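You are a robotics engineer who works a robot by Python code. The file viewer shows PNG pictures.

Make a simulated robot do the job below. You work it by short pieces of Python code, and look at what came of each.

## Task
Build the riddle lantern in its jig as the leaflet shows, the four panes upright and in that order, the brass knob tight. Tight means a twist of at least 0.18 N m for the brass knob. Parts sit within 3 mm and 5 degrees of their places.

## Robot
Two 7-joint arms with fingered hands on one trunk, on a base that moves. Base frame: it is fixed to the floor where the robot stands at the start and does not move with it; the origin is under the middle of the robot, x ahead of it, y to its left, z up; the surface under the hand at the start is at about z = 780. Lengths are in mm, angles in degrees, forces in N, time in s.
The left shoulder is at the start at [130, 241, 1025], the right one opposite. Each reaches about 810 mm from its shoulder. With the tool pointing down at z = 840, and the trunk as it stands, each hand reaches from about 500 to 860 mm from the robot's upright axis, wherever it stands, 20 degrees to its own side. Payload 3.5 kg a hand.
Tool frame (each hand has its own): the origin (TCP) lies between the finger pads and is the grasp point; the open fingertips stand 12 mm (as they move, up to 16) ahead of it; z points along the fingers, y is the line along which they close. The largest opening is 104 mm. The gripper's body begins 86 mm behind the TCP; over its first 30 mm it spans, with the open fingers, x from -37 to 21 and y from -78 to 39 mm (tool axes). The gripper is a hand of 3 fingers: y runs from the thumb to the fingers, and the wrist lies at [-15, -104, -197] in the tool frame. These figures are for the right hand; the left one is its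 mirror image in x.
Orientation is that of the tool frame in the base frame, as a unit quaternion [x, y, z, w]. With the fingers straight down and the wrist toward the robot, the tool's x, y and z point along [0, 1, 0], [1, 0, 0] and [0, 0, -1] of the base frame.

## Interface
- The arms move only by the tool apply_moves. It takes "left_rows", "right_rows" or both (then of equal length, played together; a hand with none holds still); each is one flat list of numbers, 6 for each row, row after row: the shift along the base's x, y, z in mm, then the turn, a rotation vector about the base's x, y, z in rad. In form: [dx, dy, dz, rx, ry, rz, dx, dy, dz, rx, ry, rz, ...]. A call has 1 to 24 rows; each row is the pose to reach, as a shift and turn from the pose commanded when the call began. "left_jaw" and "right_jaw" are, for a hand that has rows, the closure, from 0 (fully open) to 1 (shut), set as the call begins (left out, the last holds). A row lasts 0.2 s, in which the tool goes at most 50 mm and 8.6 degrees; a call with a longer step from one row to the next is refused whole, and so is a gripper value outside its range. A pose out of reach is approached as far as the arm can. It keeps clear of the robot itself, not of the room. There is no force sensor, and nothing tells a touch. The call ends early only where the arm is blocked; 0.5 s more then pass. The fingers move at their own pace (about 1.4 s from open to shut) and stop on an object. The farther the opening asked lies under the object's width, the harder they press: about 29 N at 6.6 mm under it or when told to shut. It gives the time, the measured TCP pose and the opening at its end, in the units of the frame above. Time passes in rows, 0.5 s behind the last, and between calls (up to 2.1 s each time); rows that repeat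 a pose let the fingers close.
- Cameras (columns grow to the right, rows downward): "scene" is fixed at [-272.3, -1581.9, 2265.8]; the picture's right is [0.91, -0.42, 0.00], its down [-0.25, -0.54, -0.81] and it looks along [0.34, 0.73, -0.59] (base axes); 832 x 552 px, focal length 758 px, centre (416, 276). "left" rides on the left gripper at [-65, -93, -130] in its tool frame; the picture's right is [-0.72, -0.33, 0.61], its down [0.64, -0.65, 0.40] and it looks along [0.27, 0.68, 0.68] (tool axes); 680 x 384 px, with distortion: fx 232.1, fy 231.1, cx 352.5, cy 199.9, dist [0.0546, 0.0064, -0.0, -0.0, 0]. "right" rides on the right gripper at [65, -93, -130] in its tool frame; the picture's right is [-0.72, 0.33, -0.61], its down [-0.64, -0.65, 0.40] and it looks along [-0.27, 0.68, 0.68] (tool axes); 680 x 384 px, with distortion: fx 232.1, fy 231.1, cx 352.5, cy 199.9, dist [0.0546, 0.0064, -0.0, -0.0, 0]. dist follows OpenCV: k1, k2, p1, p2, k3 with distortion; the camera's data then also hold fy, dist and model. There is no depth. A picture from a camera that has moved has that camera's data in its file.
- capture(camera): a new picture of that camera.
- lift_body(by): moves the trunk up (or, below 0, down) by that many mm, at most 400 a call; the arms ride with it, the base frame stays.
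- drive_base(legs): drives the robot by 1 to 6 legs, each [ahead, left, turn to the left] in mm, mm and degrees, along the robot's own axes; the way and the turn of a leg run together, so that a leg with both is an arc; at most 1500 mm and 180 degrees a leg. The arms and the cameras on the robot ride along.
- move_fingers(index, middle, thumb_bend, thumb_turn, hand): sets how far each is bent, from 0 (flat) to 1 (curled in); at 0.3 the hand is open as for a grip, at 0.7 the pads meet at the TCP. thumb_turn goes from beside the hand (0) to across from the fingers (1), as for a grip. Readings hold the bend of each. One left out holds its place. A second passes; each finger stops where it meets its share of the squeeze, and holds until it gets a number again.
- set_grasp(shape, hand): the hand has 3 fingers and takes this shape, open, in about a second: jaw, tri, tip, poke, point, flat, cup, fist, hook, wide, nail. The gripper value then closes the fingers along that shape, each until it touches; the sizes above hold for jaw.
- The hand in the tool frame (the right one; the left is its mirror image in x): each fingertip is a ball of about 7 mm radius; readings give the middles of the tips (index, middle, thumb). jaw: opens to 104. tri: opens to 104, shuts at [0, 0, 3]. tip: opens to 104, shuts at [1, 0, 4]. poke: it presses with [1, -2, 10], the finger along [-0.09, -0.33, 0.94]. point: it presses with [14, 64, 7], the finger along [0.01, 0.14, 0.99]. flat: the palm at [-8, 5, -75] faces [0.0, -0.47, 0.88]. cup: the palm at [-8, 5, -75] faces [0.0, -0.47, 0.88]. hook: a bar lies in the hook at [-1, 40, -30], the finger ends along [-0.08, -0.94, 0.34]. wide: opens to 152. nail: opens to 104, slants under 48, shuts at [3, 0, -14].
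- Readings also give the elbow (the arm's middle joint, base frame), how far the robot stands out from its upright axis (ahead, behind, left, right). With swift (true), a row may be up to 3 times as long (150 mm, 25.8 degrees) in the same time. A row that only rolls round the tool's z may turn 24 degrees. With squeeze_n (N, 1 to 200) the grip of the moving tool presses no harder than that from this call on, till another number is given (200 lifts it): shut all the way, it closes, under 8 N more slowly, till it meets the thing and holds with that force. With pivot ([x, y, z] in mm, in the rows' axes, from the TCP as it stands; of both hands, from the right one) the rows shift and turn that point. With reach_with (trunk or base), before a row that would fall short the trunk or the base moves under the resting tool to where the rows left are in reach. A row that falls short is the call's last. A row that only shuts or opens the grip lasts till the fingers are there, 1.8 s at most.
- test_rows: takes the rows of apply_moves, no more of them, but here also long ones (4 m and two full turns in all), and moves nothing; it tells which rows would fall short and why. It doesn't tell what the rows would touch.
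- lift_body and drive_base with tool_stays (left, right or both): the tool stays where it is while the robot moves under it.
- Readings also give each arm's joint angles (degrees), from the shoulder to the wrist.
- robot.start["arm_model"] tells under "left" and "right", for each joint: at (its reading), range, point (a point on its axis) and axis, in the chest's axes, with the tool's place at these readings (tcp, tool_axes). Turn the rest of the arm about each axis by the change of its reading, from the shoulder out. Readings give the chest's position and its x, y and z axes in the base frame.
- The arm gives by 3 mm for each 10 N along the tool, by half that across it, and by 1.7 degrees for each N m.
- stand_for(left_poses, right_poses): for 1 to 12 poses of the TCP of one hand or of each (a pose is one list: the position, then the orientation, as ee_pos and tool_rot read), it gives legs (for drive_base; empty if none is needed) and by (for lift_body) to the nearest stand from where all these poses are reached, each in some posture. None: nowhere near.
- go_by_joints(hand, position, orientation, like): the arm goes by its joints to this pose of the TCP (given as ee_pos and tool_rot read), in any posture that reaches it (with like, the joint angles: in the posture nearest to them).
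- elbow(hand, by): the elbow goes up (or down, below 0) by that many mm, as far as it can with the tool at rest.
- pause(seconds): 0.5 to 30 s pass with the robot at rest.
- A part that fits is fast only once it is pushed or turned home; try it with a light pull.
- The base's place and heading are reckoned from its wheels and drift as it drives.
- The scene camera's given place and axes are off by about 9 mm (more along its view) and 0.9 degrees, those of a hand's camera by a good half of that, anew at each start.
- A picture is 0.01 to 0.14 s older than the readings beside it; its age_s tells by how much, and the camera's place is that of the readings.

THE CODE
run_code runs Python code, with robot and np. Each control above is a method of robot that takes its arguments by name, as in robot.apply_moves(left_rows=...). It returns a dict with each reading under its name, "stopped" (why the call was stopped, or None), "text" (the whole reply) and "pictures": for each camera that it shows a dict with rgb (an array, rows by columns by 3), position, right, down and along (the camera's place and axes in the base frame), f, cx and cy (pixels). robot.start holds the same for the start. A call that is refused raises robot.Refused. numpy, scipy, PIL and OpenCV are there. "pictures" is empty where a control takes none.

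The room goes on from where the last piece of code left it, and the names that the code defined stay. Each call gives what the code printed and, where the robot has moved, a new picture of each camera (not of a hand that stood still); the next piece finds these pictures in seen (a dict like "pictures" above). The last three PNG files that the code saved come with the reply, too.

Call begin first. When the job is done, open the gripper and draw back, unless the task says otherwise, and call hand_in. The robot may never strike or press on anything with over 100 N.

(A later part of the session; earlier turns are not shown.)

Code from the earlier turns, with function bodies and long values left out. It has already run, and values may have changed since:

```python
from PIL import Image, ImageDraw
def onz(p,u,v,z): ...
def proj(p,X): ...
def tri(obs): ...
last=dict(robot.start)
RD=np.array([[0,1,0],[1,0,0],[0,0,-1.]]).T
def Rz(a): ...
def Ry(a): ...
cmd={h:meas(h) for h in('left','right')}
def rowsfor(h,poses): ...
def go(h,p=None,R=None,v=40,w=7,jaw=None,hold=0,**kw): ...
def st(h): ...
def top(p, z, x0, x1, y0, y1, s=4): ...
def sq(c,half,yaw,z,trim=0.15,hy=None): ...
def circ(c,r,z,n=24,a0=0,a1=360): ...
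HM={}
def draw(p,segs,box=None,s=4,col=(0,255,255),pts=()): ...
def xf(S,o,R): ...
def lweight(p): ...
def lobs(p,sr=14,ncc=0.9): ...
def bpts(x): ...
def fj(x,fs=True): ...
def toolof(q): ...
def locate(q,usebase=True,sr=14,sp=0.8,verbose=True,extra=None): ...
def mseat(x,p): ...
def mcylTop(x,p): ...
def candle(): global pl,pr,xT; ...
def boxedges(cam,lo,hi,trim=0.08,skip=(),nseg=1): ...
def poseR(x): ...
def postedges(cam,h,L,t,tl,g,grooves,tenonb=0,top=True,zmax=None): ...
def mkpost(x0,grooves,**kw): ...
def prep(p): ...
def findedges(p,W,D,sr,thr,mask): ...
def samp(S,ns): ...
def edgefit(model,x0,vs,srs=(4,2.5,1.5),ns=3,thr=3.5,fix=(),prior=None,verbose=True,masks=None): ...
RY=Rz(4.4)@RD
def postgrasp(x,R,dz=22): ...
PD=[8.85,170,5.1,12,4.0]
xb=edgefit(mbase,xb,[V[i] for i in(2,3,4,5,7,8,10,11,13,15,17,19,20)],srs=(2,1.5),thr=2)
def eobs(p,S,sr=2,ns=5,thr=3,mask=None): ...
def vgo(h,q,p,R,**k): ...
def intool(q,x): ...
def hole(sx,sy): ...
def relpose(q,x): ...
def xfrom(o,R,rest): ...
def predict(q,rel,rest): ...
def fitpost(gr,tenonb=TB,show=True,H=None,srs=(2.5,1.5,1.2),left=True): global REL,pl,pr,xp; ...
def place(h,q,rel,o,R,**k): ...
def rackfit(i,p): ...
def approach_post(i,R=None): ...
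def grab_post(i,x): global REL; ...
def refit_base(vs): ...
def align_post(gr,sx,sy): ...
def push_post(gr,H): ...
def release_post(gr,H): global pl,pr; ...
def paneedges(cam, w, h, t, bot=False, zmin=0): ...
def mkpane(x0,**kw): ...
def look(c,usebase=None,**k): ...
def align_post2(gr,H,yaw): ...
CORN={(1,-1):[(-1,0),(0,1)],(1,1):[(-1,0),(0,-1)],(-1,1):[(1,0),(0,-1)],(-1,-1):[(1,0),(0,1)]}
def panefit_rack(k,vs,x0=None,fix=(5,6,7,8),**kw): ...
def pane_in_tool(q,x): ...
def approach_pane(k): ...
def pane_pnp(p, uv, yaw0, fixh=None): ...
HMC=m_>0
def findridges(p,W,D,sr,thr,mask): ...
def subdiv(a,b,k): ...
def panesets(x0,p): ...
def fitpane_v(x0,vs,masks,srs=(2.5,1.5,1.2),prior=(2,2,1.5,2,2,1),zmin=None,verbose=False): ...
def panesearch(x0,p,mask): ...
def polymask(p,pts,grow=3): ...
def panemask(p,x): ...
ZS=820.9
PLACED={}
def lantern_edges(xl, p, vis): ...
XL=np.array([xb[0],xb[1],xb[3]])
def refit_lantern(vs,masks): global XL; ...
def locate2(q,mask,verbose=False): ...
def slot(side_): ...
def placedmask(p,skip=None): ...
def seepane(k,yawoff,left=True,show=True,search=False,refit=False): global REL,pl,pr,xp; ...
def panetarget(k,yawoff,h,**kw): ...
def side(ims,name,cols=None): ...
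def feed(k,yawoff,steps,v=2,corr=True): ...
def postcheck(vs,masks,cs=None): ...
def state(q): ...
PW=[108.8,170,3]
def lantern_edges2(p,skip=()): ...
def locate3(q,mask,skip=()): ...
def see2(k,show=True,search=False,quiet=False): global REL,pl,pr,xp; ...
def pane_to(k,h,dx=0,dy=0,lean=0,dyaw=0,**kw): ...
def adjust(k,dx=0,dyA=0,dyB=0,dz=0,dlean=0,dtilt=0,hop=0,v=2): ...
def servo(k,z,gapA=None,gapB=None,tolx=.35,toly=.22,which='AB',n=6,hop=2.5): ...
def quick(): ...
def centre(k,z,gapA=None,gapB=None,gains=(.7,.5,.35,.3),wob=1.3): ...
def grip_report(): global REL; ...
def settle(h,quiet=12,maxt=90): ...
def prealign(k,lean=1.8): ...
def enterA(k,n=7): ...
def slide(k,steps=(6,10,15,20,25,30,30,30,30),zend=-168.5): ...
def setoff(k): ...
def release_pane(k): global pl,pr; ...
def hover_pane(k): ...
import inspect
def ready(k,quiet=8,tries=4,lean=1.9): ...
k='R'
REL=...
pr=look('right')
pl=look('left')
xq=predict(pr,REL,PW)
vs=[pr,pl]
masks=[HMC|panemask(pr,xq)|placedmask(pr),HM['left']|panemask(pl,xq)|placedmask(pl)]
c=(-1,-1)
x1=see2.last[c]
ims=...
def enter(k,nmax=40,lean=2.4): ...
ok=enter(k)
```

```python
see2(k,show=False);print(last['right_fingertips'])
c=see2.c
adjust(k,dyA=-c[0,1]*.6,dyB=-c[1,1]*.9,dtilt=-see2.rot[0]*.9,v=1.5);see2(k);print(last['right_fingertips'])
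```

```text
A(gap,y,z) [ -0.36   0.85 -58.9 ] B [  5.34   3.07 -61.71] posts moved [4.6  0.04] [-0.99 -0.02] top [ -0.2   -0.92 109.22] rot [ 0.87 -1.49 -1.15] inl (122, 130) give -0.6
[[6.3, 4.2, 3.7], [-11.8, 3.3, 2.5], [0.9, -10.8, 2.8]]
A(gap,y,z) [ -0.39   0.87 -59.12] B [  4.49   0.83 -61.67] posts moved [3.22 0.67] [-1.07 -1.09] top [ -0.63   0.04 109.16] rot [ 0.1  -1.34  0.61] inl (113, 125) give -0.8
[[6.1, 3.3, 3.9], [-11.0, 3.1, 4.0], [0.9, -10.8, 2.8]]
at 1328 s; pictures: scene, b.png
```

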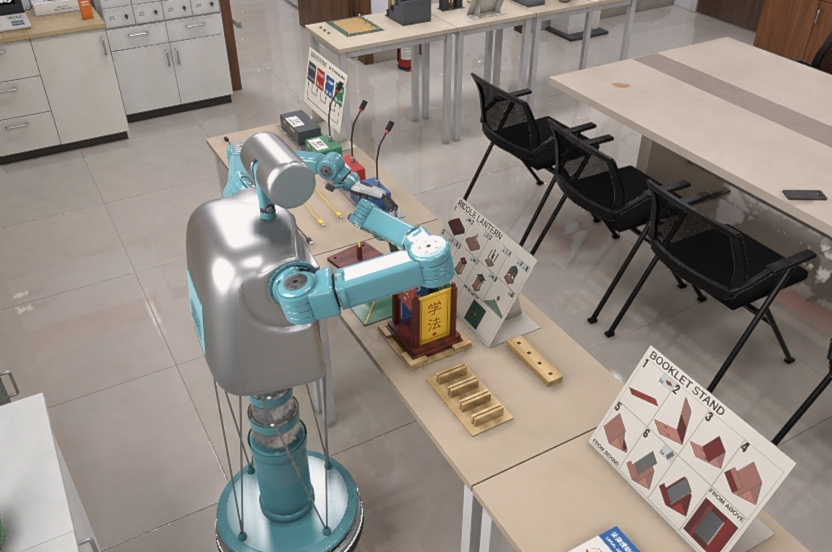

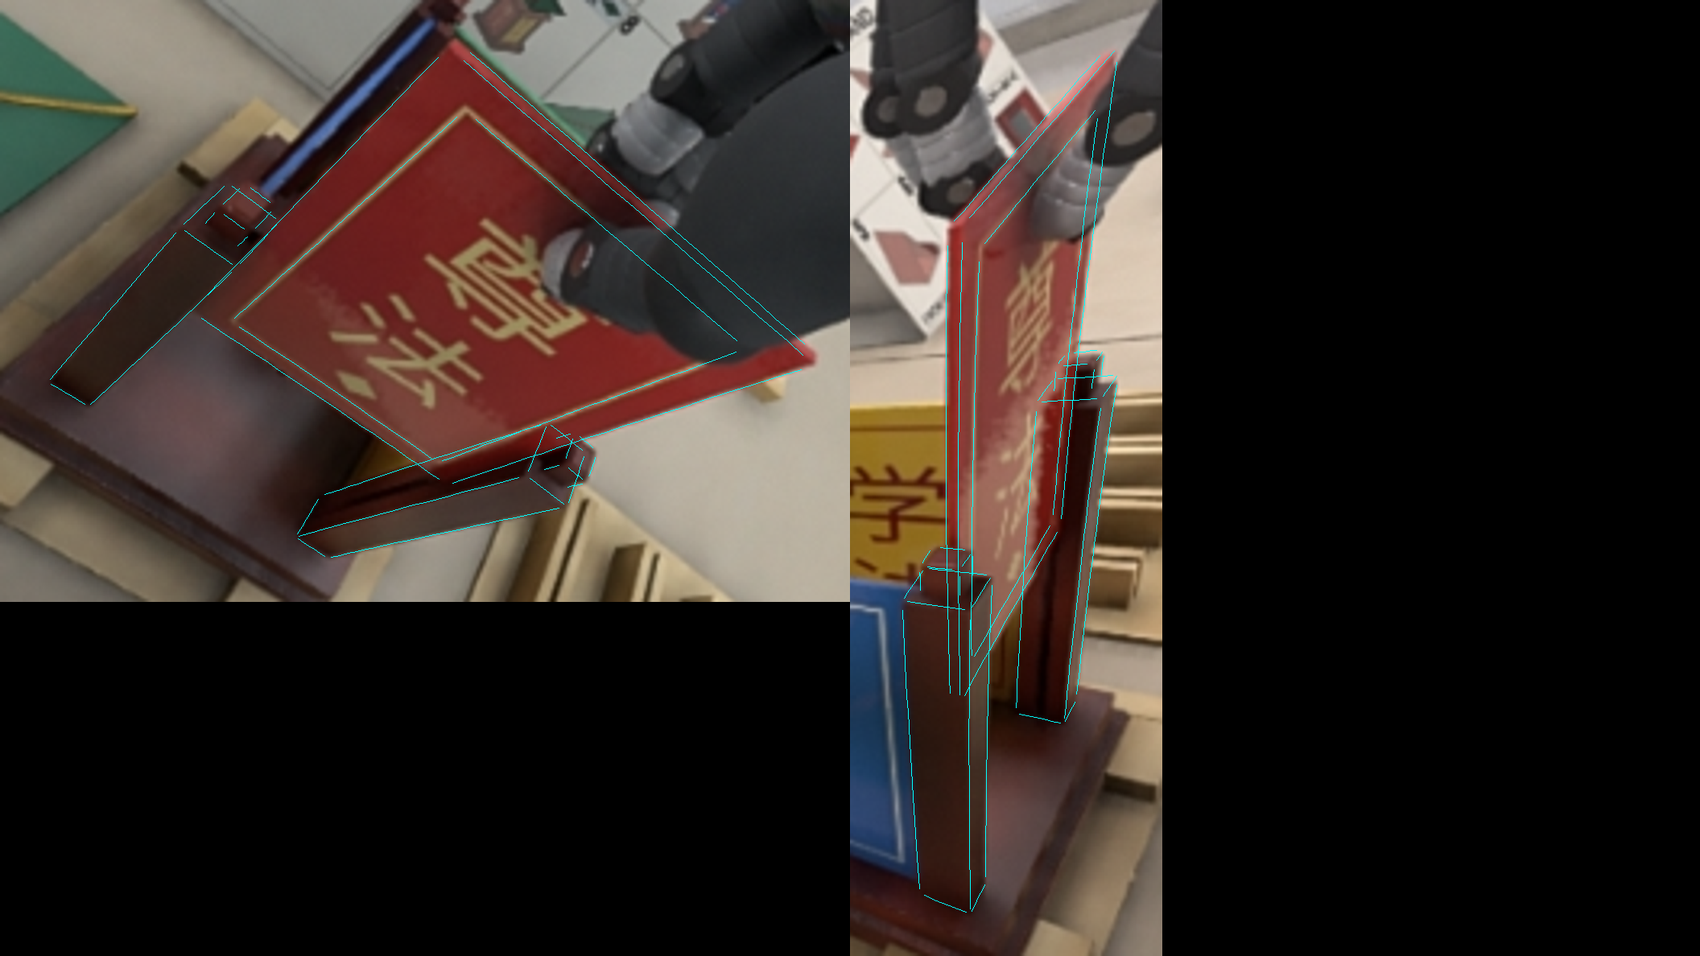

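```python
adjust(k,dx=-2.2,dlean=0.9,dyB=0.3,v=1.2);see2(k);print(last['right_fingertips'])
```

```text
A(gap,y,z) [  1.39   0.49 -59.32] B [  0.16  -0.31 -58.94] posts moved [0.07 0.11] [-0.32 -0.62] top [  0.09   0.53 110.47] rot [-0.32  0.2   0.66] inl (113, 120) give 0.4
[[6.1, 3.3, 3.9], [-10.6, 3.6, 4.1], [0.9, -10.8, 2.8]]
at 1329 s; pictures: scene, b.png
```

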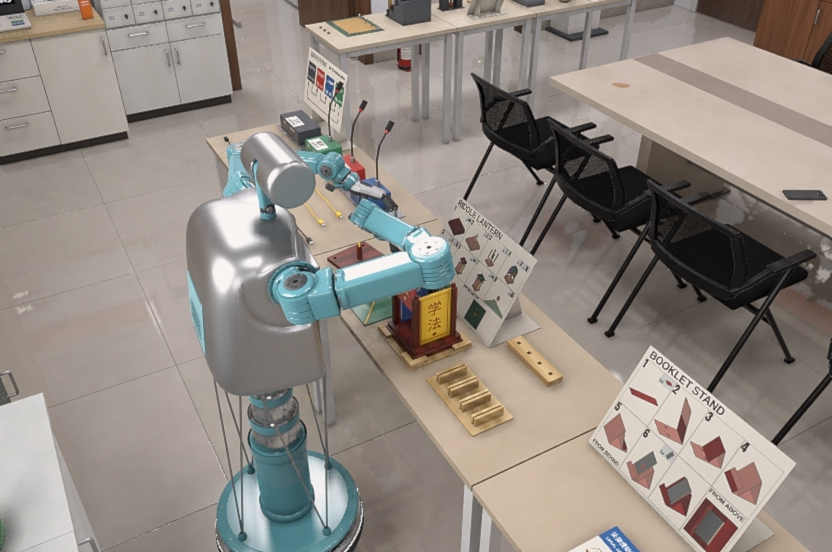

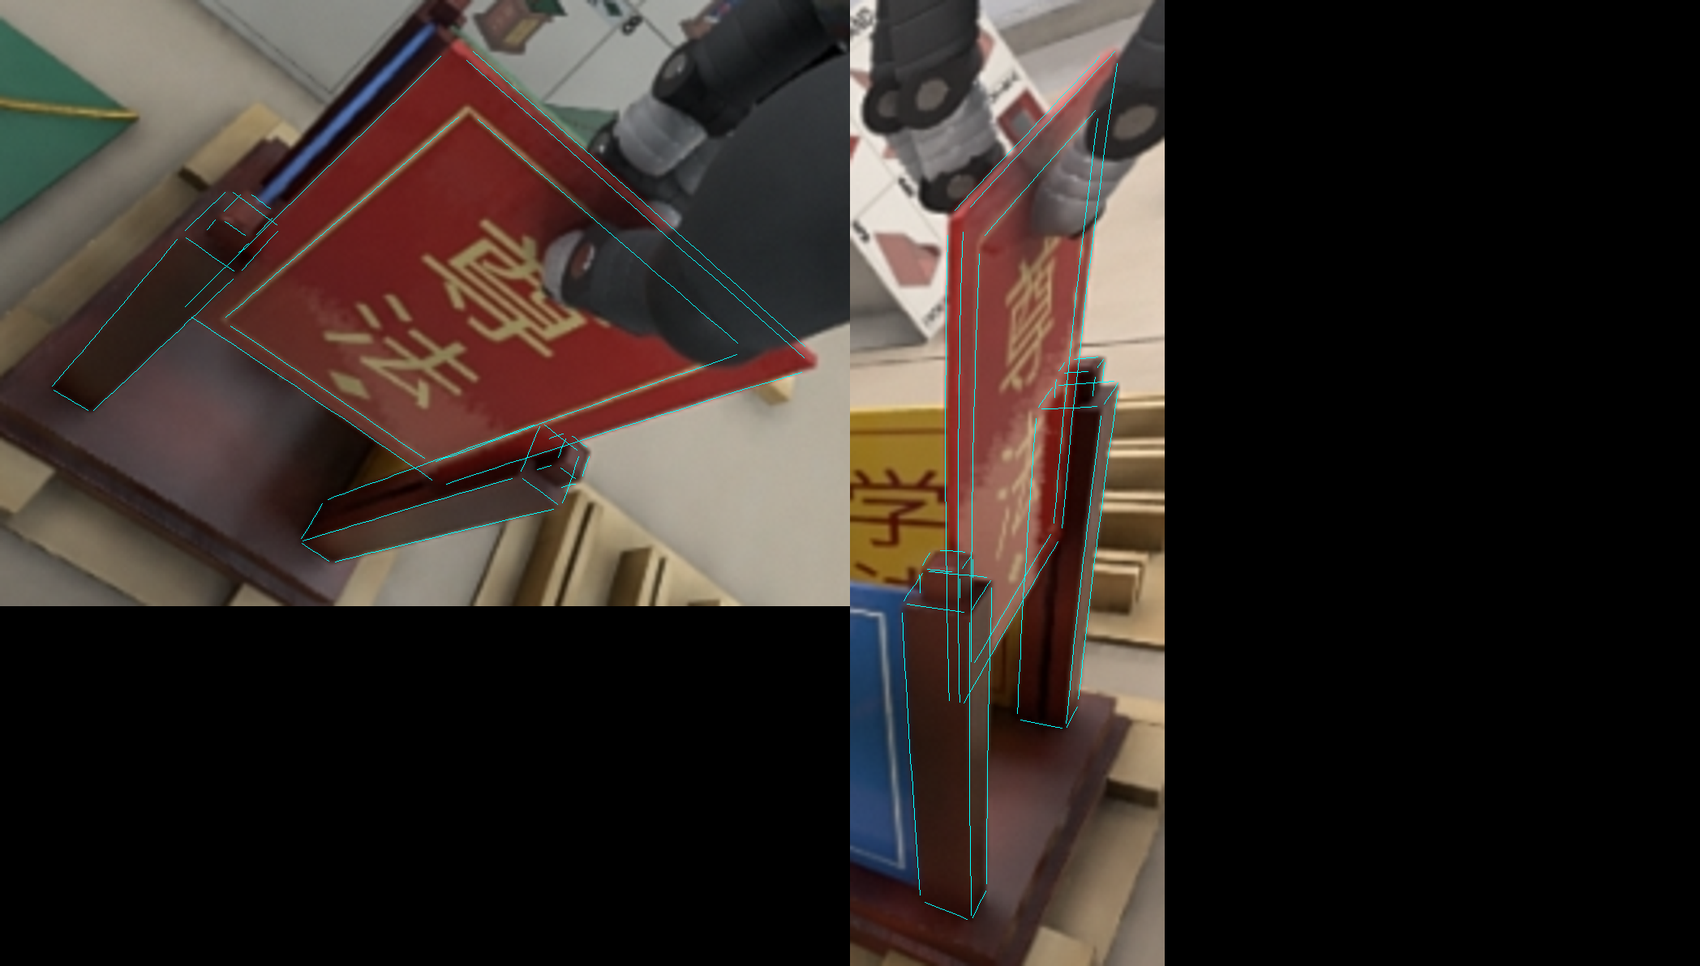

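```python
see2.off=np.array([0.1,0.1,0.1])
ok=slide(k,steps=(15,18,18,20,20,20,20));print(ok,last['right_fingertips'])
```

```text
A(gap,y,z) [  1.2    0.71 -74.78] B [  0.14  -0.3  -74.7 ] posts moved [-0.02  0.09] [-0.21 -0.15] top [-0.29  0.07 94.86] rot [-0.08  0.04  0.61] inl (110, 116) give -0.2
A(gap,y,z) [  1.34   0.58 -93.02] B [  0.15  -0.34 -93.28] posts moved [-0.   -0.05] [-0.72 -0.09] top [-1.02 -0.74 76.45] rot [ 0.15 -0.14  0.51] inl (99, 107) give -0.7
A(gap,y,z) [   1.01    0.7  -110.16] B [   0.11   -0.09 -109.52] posts moved [-0.11 -0.07] [-0.13 -0.06] top [ 0.64 -0.37 59.76] rot [0.09 0.34 0.44] inl (91, 99) give 0.5
A(gap,y,z) [  -0.45    0.28 -131.06] B [   1.46    0.54 -131.85] posts moved [-0.   -0.08] [0.11 0.51] top [-0.17  0.48 38.14] rot [-0.14 -0.42 -0.16] inl (88, 91) give -0.8
A(gap,y,z) [  -0.26    0.19 -150.13] B [   1.25   -0.13 -150.47] posts moved [0.21 0.05] [0.03 0.38] top [ 0.3  -0.29 19.3 ] rot [-0.02 -0.18  0.22] inl (86, 88) give -0.3
A(gap,y,z) [  -0.06    0.18 -168.54] B [   0.97   -0.33 -168.47] posts moved [0.6  0.13] [0.18 0.58] top [0.67 0.05 1.1 ] rot [-0.18  0.04  0.35] inl (50, 50) give -0.6
True [[6.5, 4.0, 4.5], [-10.1, 4.7, 4.0], [1.5, -10.0, 1.8]]
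at 1337 s; pictures: scene, right, b.png
```

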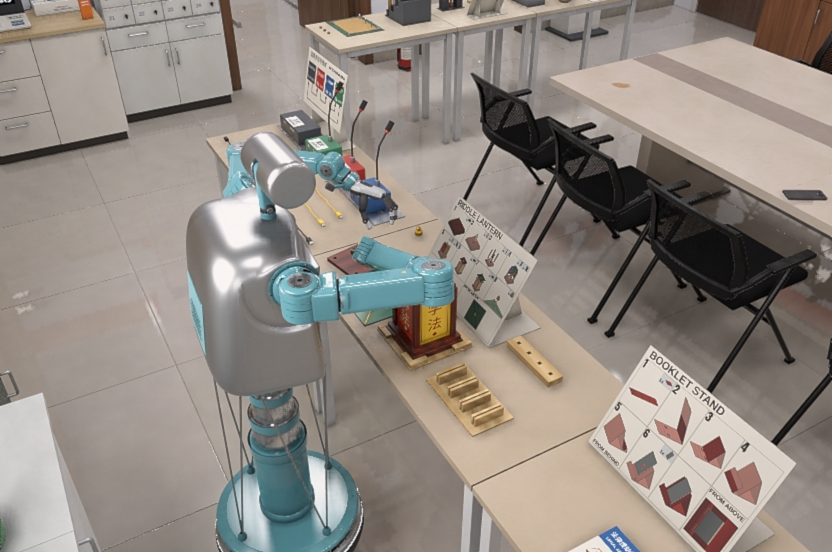

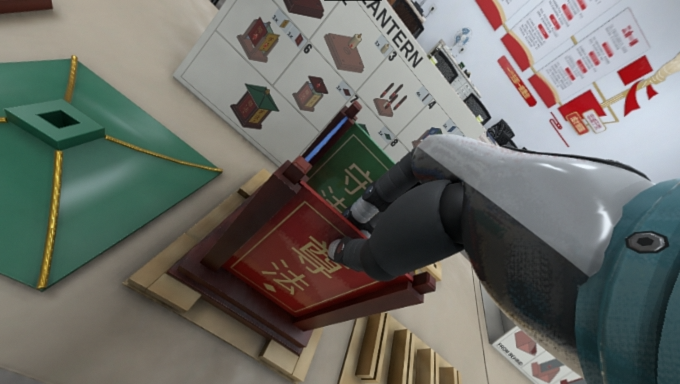

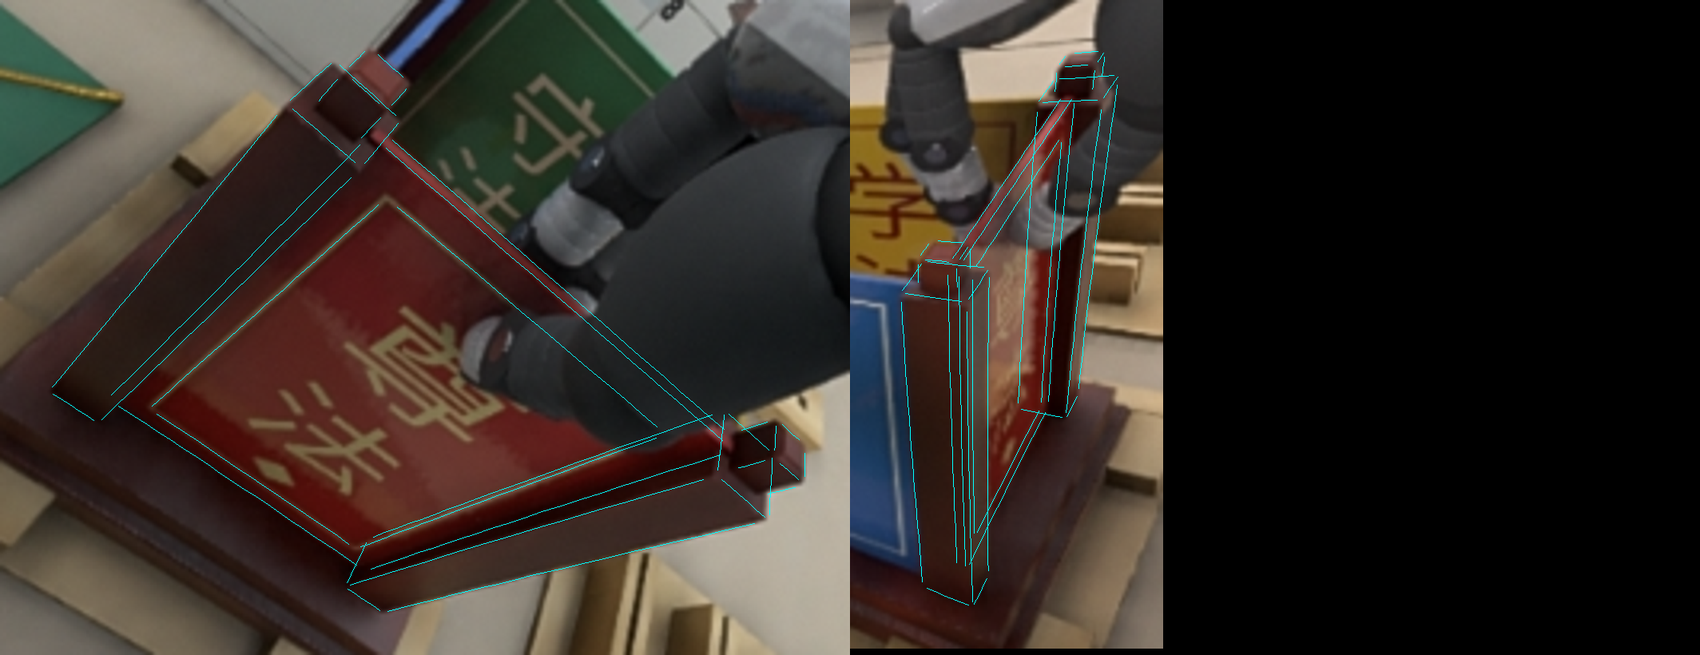

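```python
release_pane(k);st('right')
go('right',[470,-40,1100],RY,v=20,hold=1)
pr=look('right');pl=look('left');vs=[pr,pl]
masks=[HM['right']|placedmask(pr),HM['left']|placedmask(pl)]
PO2=postcheck(vs,masks)
print({k_:x[:6] for k_,x in PLACED.items()})
side([draw(p,sum([mkpost(x,[])(x,p) for x in PO2.values()],[]),s=4) for p in vs],'a.png')
```

```text
A(gap,y,z) [   0.38    0.83 -170.7 ] B [   0.52   -0.1  -170.32] posts moved [0.91 1.65] [0.42 1.83] top [ 0.68  1.19 -0.92] rot [-0.42  0.19  0.57] inl (44, 44) give -0.4
panefit [412.3  -13.19 990.34 -85.74  -0.04  -0.9 ] [16, 33, 22, 8] inl (77, 79) [0.26 0.18 0.5  0.15 0.15 0.19]
pane top off slot [ 0.95 -0.69 -0.56]
right pos [ 415.8  -12.9 1042.2] err [ 0.1  -2.82 -0.58] roterr [ 0.06 -0.    0.33] gap 36.4 j [103.8, 19.6, -96.4, 127.4, 51.5, -91.3, 102.9] t 1341.9
right loc n 81 E [-1.05 -0.24 -0.09] [-0.03 -0.06  0.  ] tool [ 470.99  -40.95 1100.96] cmd [ 470.  -40. 1100.]
left loc n 48 E [ 0.2  -0.46 -0.34] [ 0.07  0.04 -0.13] tool [ 439.53  228.93 1061.74] cmd [ 440.  230. 1060.]
(1, -1) foot [-0.07  0.05 -0.15] yaw 0.49 tilt [ 0.12 -0.01]
(1, 1) foot [0.22 0.47 0.12] yaw 1.08 tilt [ 0.11 -0.09]
(-1, 1) foot [-0.37  0.15  0.13] yaw 1.02 tilt [0.19 0.02]
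(-1, -1) foot [-0.54  0.12 -1.34] yaw -0.26 tilt [1.2  0.43]
{'B': array([468.17,  52.75, 989.45,   4.54,  -0.07,   0.01]), 'G': array([532.73,  -2.96, 989.48, -85.09,   0.23,   0.27]), 'Y': array([476.56, -66.43, 989.82,   4.83,  -0.38,   0.05]), 'R': array([412.3 , -13.19, 990.34, -85.74,  -0.04,  -0.9 ])}
at 1343 s; pictures: scene, right, c.png, a.png
```

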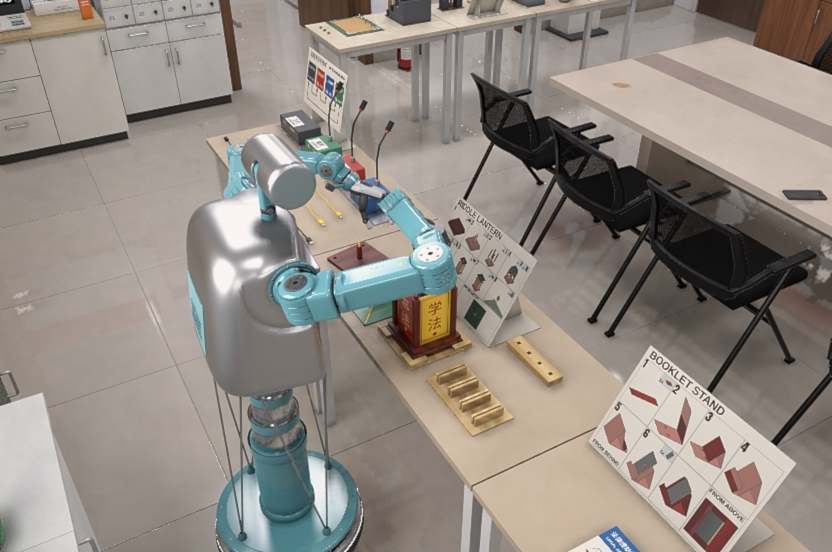

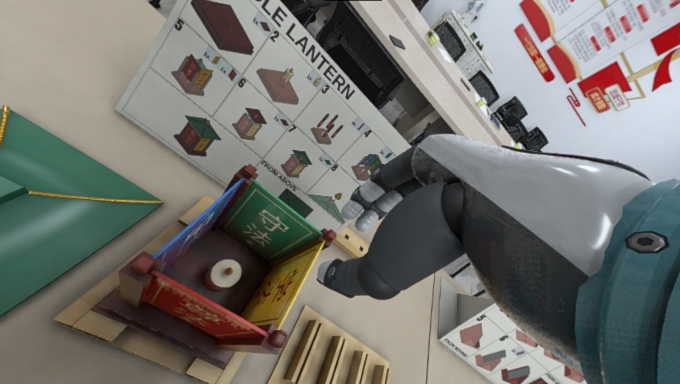

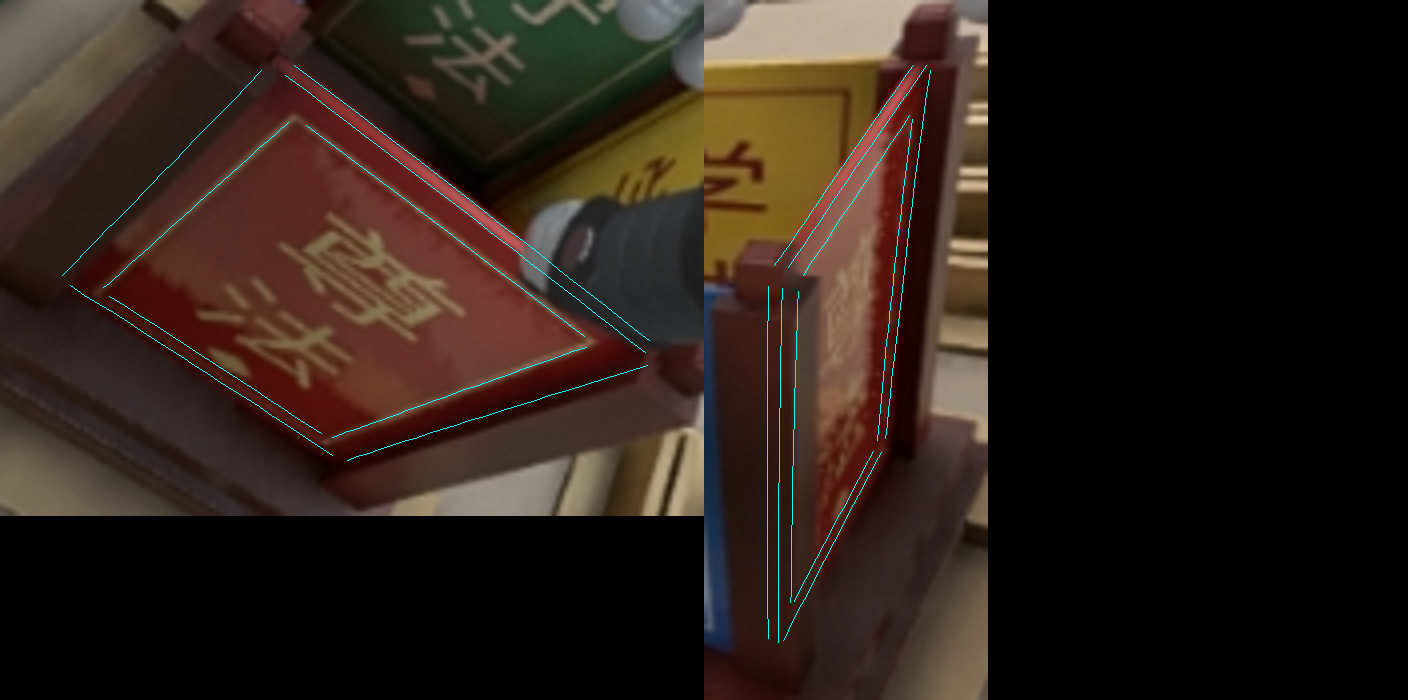

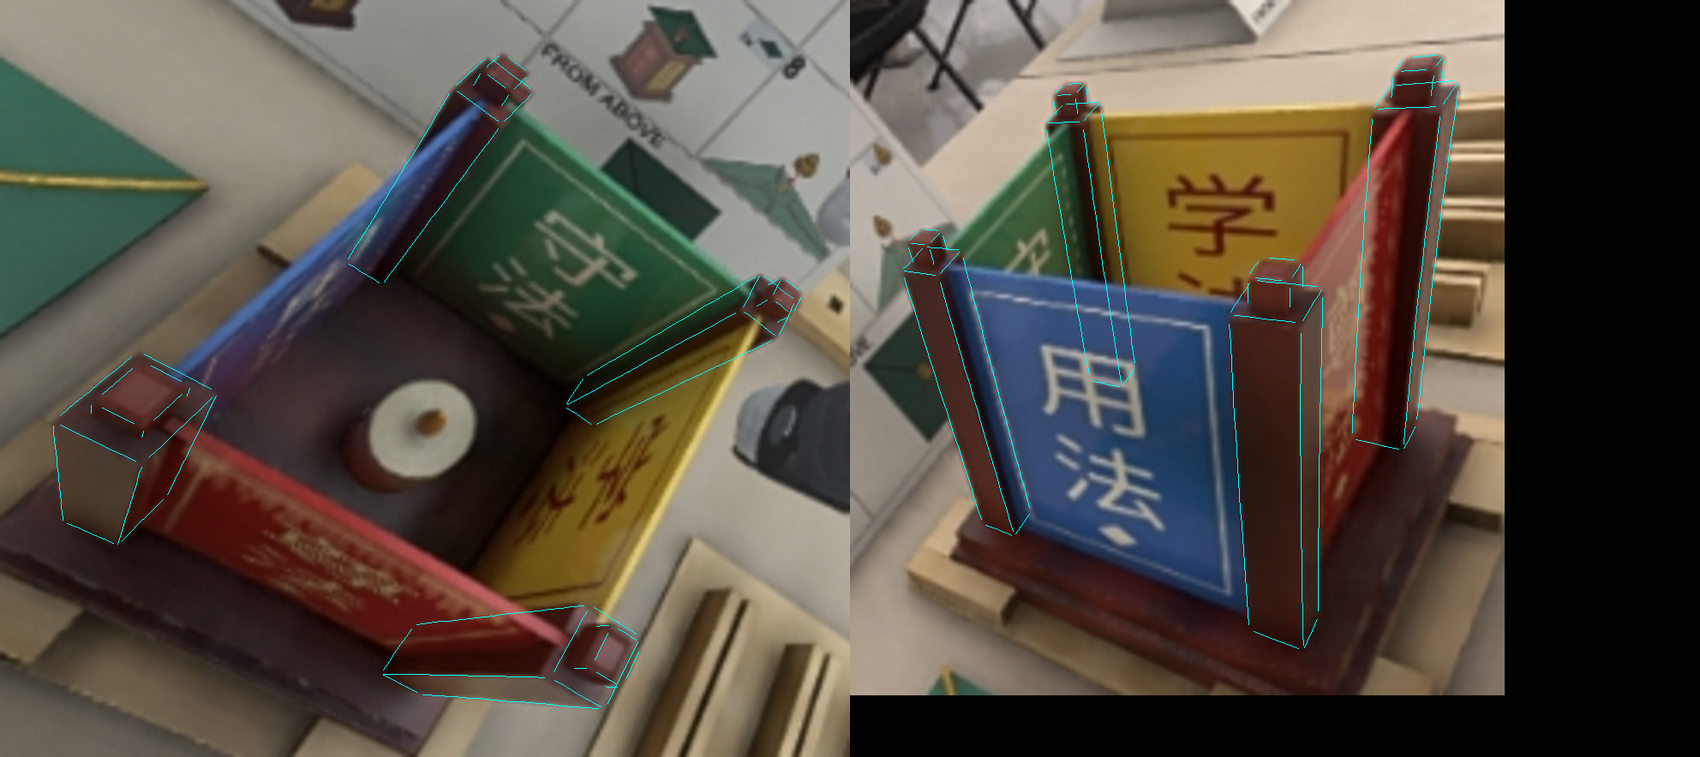

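```python
VV=[pr,pl]
for P,R in (([440,-160,1060],RY),([400,-130,1060],Rz(30)@RD),([470,-170,1060],Rz(60)@RD),([500,-170,1060],Rz(94)@RD)):
    r=robot.test_rows(right_rows=rowsfor('right',[(np.array(P,float),R)]));print(r['text'][:80].replace('\n',' '))
    if 'every row is in reach' in r['text']:
        go('right',P,R,v=25,hold=2);VV.append(look('right'))
side([Image.fromarray(p['rgb']) for p in VV[2:]],'a.png',cols=2)
```

```text
every row is in reach right fingertips at the last pose, as now bent (base frame
right loc n 41 E [ 0.06 -0.28 -0.19] [ 0.03 -0.03 -0.1 ] tool [ 439.68 -161.37 1059.93] cmd [ 440. -160. 1060.]
every row is in reach right fingertips at the last pose, as now bent (base frame
right loc n 58 E [-0.83 -0.23  0.03] [ 0.05 -0.06 -0.01] tool [ 400.19 -131.2  1060.06] cmd [ 400. -130. 1060.]
every row is in reach right fingertips at the last pose, as now bent (base frame
right loc n 44 E [ 0.01 -1.21  0.01] [-0.01 -0.04 -0.08] tool [ 470.81 -170.29 1058.98] cmd [ 470. -170. 1060.]
every row is in reach right fingertips at the last pose, as now bent (base frame
right loc n 9 E [ 0.04  0.04 -0.08] [-0.  0.  0.] tool [ 498.94 -172.86 1059.99] cmd [ 500. -170. 1060.]
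at 1351 s; pictures: scene, right, a.png
```

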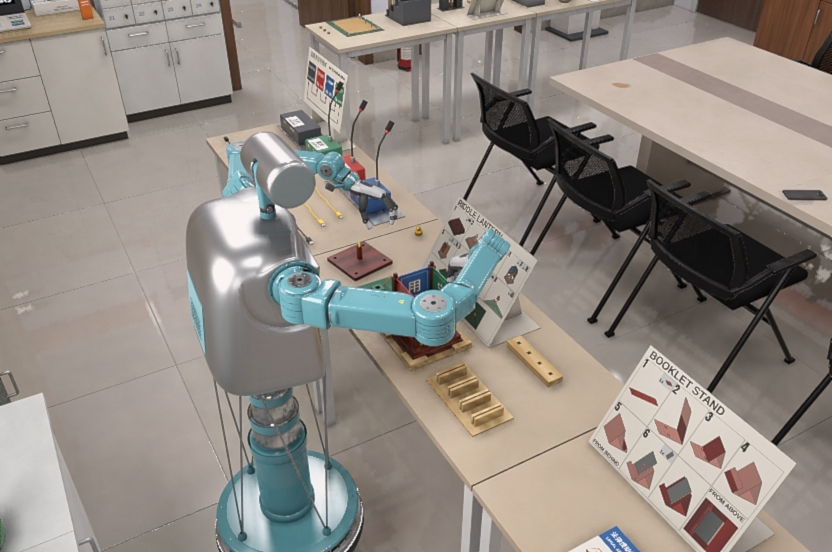

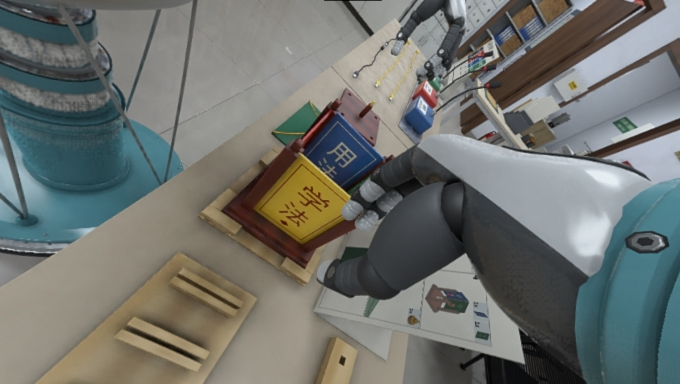

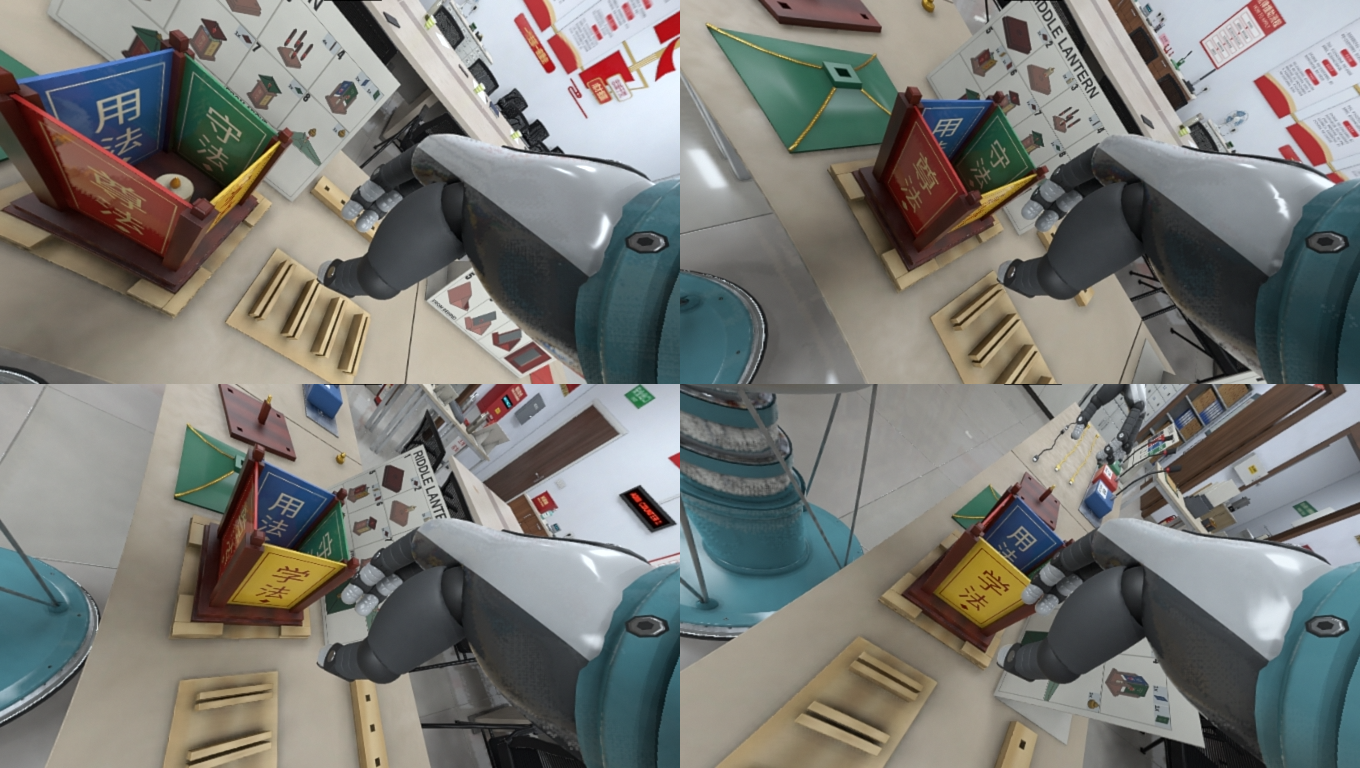

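```python
vs=VV[:5];masks=[HM[p['cam']] for p in vs]
c=(-1,-1);x0=np.r_[hole(*c)[:2],ZS,xb[3],0,0,PD]
x=edgefit(mkpost(x0,[]),x0,vs,fix=(2,6,7,8,9,10),srs=(2.5,1.5,1.2),thr=2,masks=masks,prior=[.7,.7,2,3,2,2,1,1,1,1,1]);print(x[:3]-x0[:3],x[3:6])
xpost=x
xr=fitpane_v(np.r_[slot('R')-[0,0,1.2],XL[2]-90,0,0,PW],[vs[i] for i in (0,2,3)],[masks[i] for i in (0,2,3)],zmin=ZS+165,verbose=True);print((xr[:3]-slot('R'))@Rz(XL[2]-90))
xy=fitpane_v(np.r_[slot('Y')-[0,0,1.2],XL[2],0,0,PW],[vs[i] for i in (1,4)],[masks[i] for i in (1,4)],zmin=ZS+165,verbose=True);print((xy[:3]-slot('Y'))@Rz(XL[2]))
def gam(p,g=.65): q=dict(p);q['rgb']=np.clip(255*(p['rgb']/255.)**g,0,255).astype(np.uint8);return q
side([draw(gam(p),mkpost(x0,[])(x0,p)+xf(panesets(xr,p)[2],xr[:3],poseR(xr)),s=4) for p in vs[2:5]],'a.png')
```

```text
fit [417.23 -72.55 820.9    4.36  -0.01   0.02   8.85 170.     5.1   12.     4.  ] n [49, 50, 59, 58, 50] med 0.14 sd [0.09 0.14 0.22 0.05 0.04]
[-0.32 -0.5   0.  ] [ 4.36 -0.01  0.02]
panefit [412.48 -12.92 990.46 -85.77   0.19  -0.19] [24, 37, 24, 39, 24, 39] inl (170, 187) [0.07 0.12 0.16 0.06 0.1  0.07]
[ 0.71 -0.5  -0.44]
panefit [477.95 -67.11 989.02   4.48  -0.15  -0.02] [17, 25, 20, 38] inl (94, 100) [0.13 0.08 0.08 0.13 0.17 0.11]
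[ 0.55  0.33 -1.88]
at 1351 s; pictures: a.png
```

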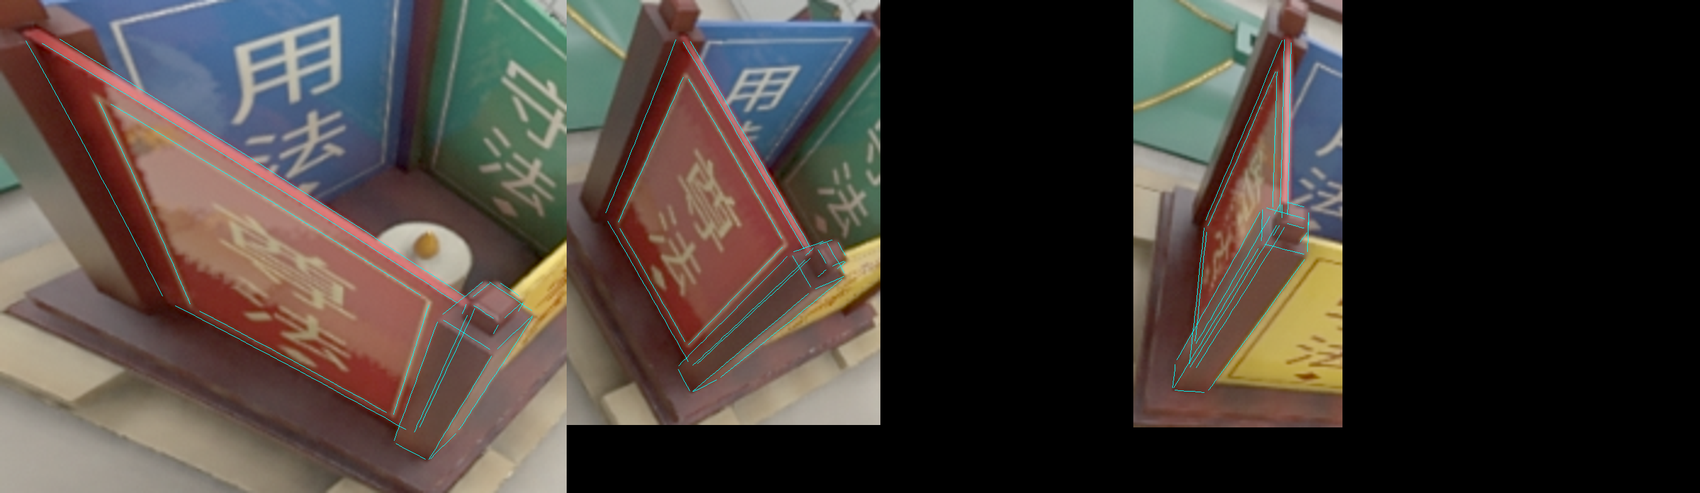

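```python
PLACED['R']=xr
go('right',[470,-250,1080],Rz(45)@RD,v=30)
VP=[]
for P,R in (([470,470,1000],RD),([520,560,980],Rz(10)@RD),([500,400,960],Rz(-40)@RD),([520,330,960],Rz(-20)@RD)):
    r=robot.test_rows(left_rows=rowsfor('left',[(np.array(P,float),R)]));print(r['text'][:80].replace('\n',' '))
    if 'every row is in reach' in r['text']:
        go('left',P,R,v=25,hold=2);VP.append(look('left'))
side([Image.fromarray(p['rgb']) for p in VP],'a.png',cols=2)
```

```text
every row is in reach left fingertips at the last pose, as now bent (base frame)
left loc n 19 E [ 0.44 -0.62 -0.36] [ 0.08 -0.03  0.06] tool [470.87 469.45 999.77] cmd [ 470.  470. 1000.]
every row is in reach left fingertips at the last pose, as now bent (base frame)
left loc n 0 E [0. 0. 0.] [0. 0. 0.] tool [518.24 560.28 977.83] cmd [520. 560. 980.]
every row is in reach left fingertips at the last pose, as now bent (base frame)
left loc n 72 E [0.08 0.16 0.42] [ 0.02 -0.05 -0.01] tool [497.93 400.98 960.43] cmd [500. 400. 960.]
every row is in reach left fingertips at the last pose, as now bent (base frame)
left loc n 61 E [1.3  0.28 0.22] [ 0.04  0.   -0.04] tool [516.85 330.39 962.1 ] cmd [520. 330. 960.]
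at 1360 s; pictures: scene, right, left, a.png
```

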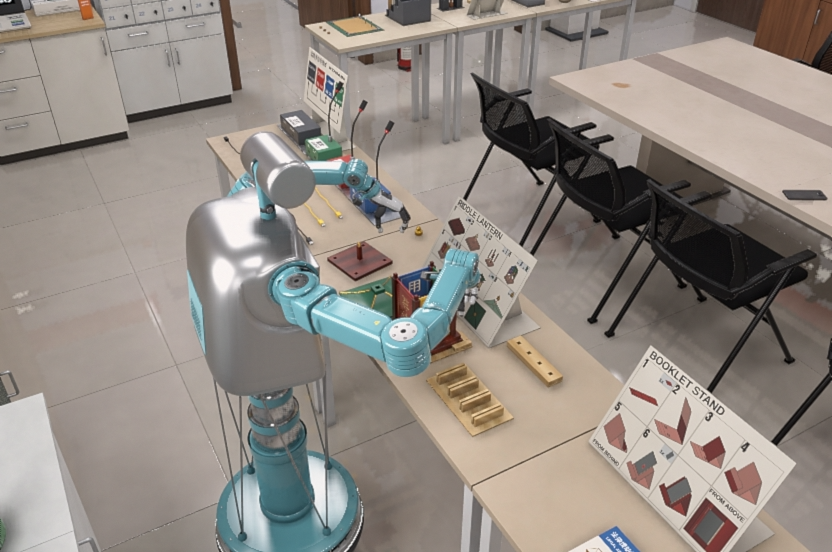

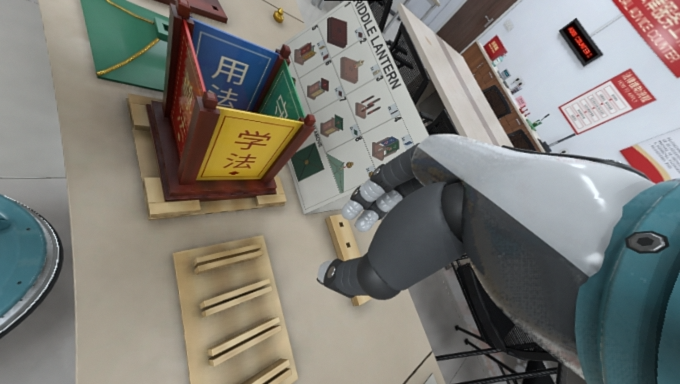

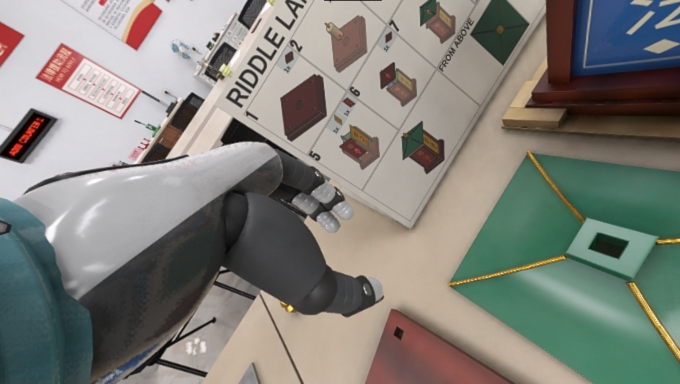

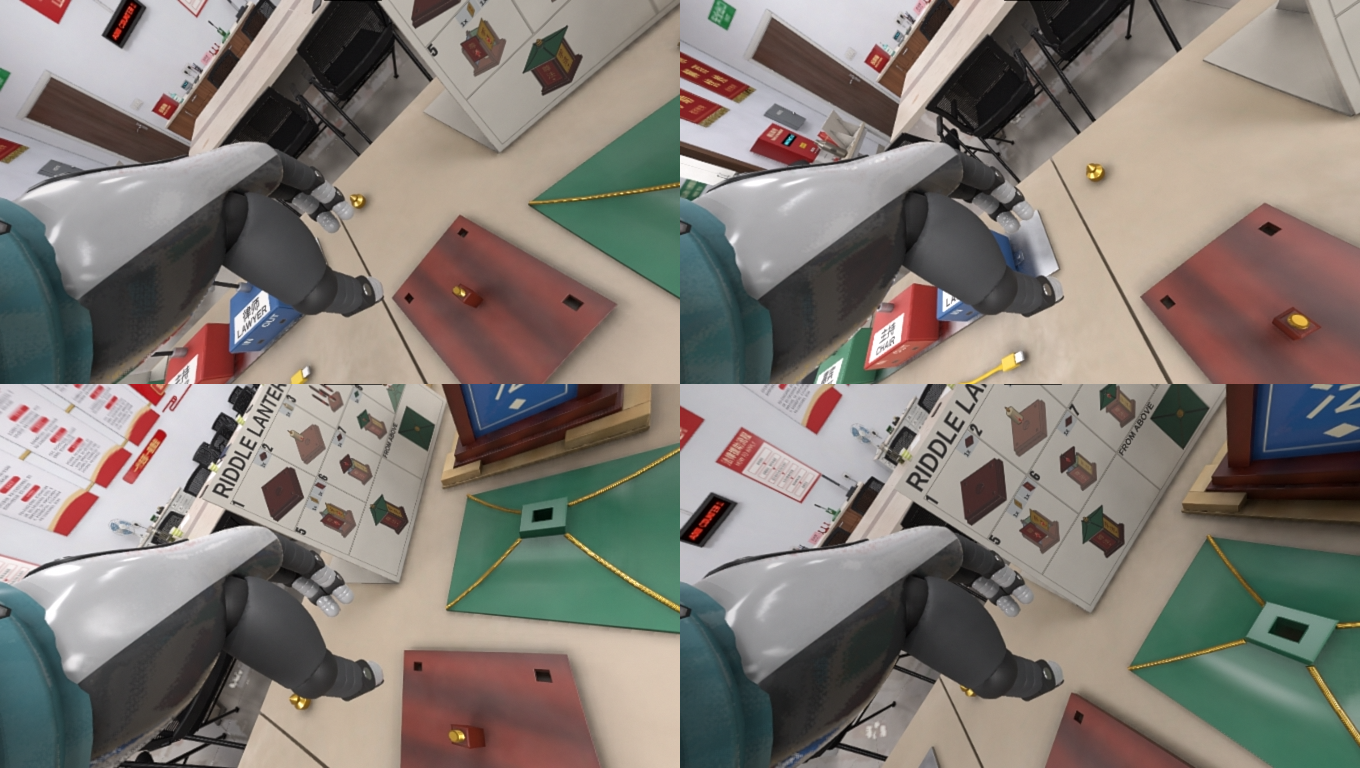

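```python
for P,R in (([400,440,960],Rz(-10)@RD),([420,540,930],Rz(-35)@RD),([380,500,900],Rz(-15)@Ry(-20)@RD)):
    r=robot.test_rows(left_rows=rowsfor('left',[(np.array(P,float),R)]));print(r['text'][:80].replace('\n',' '))
    if 'every row is in reach' in r['text']:
        go('left',P,R,v=25,hold=2);VP.append(look('left'))
side([Image.fromarray(p['rgb']) for p in VP[4:]],'a.png',cols=2)
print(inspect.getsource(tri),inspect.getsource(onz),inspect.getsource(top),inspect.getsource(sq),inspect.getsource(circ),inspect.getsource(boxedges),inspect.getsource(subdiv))
```

```text
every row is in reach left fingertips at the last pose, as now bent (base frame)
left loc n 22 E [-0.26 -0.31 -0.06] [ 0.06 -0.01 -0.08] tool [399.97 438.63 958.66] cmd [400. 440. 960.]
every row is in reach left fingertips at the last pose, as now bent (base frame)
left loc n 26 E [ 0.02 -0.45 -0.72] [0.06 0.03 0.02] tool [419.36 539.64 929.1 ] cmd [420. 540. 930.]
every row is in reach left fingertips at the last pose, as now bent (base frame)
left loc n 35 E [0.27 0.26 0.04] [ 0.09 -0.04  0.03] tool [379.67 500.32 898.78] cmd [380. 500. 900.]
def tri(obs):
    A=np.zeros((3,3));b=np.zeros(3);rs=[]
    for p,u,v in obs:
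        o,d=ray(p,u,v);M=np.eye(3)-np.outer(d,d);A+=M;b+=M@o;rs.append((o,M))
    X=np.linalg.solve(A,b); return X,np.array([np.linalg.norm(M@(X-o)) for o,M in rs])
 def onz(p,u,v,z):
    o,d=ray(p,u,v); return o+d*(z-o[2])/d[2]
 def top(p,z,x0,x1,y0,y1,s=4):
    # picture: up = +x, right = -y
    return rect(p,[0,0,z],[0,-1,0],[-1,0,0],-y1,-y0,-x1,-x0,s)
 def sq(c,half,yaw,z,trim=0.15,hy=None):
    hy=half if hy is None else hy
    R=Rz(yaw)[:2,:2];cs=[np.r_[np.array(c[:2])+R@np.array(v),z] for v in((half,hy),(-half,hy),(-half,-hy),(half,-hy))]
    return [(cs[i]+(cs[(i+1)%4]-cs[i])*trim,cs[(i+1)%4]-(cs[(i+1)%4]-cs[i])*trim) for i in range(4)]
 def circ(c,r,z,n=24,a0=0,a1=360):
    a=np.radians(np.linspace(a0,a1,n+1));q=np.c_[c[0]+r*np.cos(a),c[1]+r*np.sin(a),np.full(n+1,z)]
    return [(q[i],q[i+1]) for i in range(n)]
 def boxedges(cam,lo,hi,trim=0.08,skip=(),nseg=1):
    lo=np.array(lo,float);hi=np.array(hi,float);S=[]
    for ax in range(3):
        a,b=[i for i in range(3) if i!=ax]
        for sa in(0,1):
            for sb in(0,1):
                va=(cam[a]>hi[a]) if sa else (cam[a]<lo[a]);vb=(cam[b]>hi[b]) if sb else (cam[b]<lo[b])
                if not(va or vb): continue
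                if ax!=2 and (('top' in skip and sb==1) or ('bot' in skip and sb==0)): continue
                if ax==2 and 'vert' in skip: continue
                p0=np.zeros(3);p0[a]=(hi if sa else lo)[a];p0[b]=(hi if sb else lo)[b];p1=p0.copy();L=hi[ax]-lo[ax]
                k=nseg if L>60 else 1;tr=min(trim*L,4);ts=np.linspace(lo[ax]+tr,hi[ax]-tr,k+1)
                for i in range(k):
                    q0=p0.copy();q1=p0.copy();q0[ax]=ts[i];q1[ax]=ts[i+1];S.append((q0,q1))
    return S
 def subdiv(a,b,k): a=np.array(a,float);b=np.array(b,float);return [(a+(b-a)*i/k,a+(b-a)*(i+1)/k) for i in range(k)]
at 1365 s; pictures: scene, left, a.png
```

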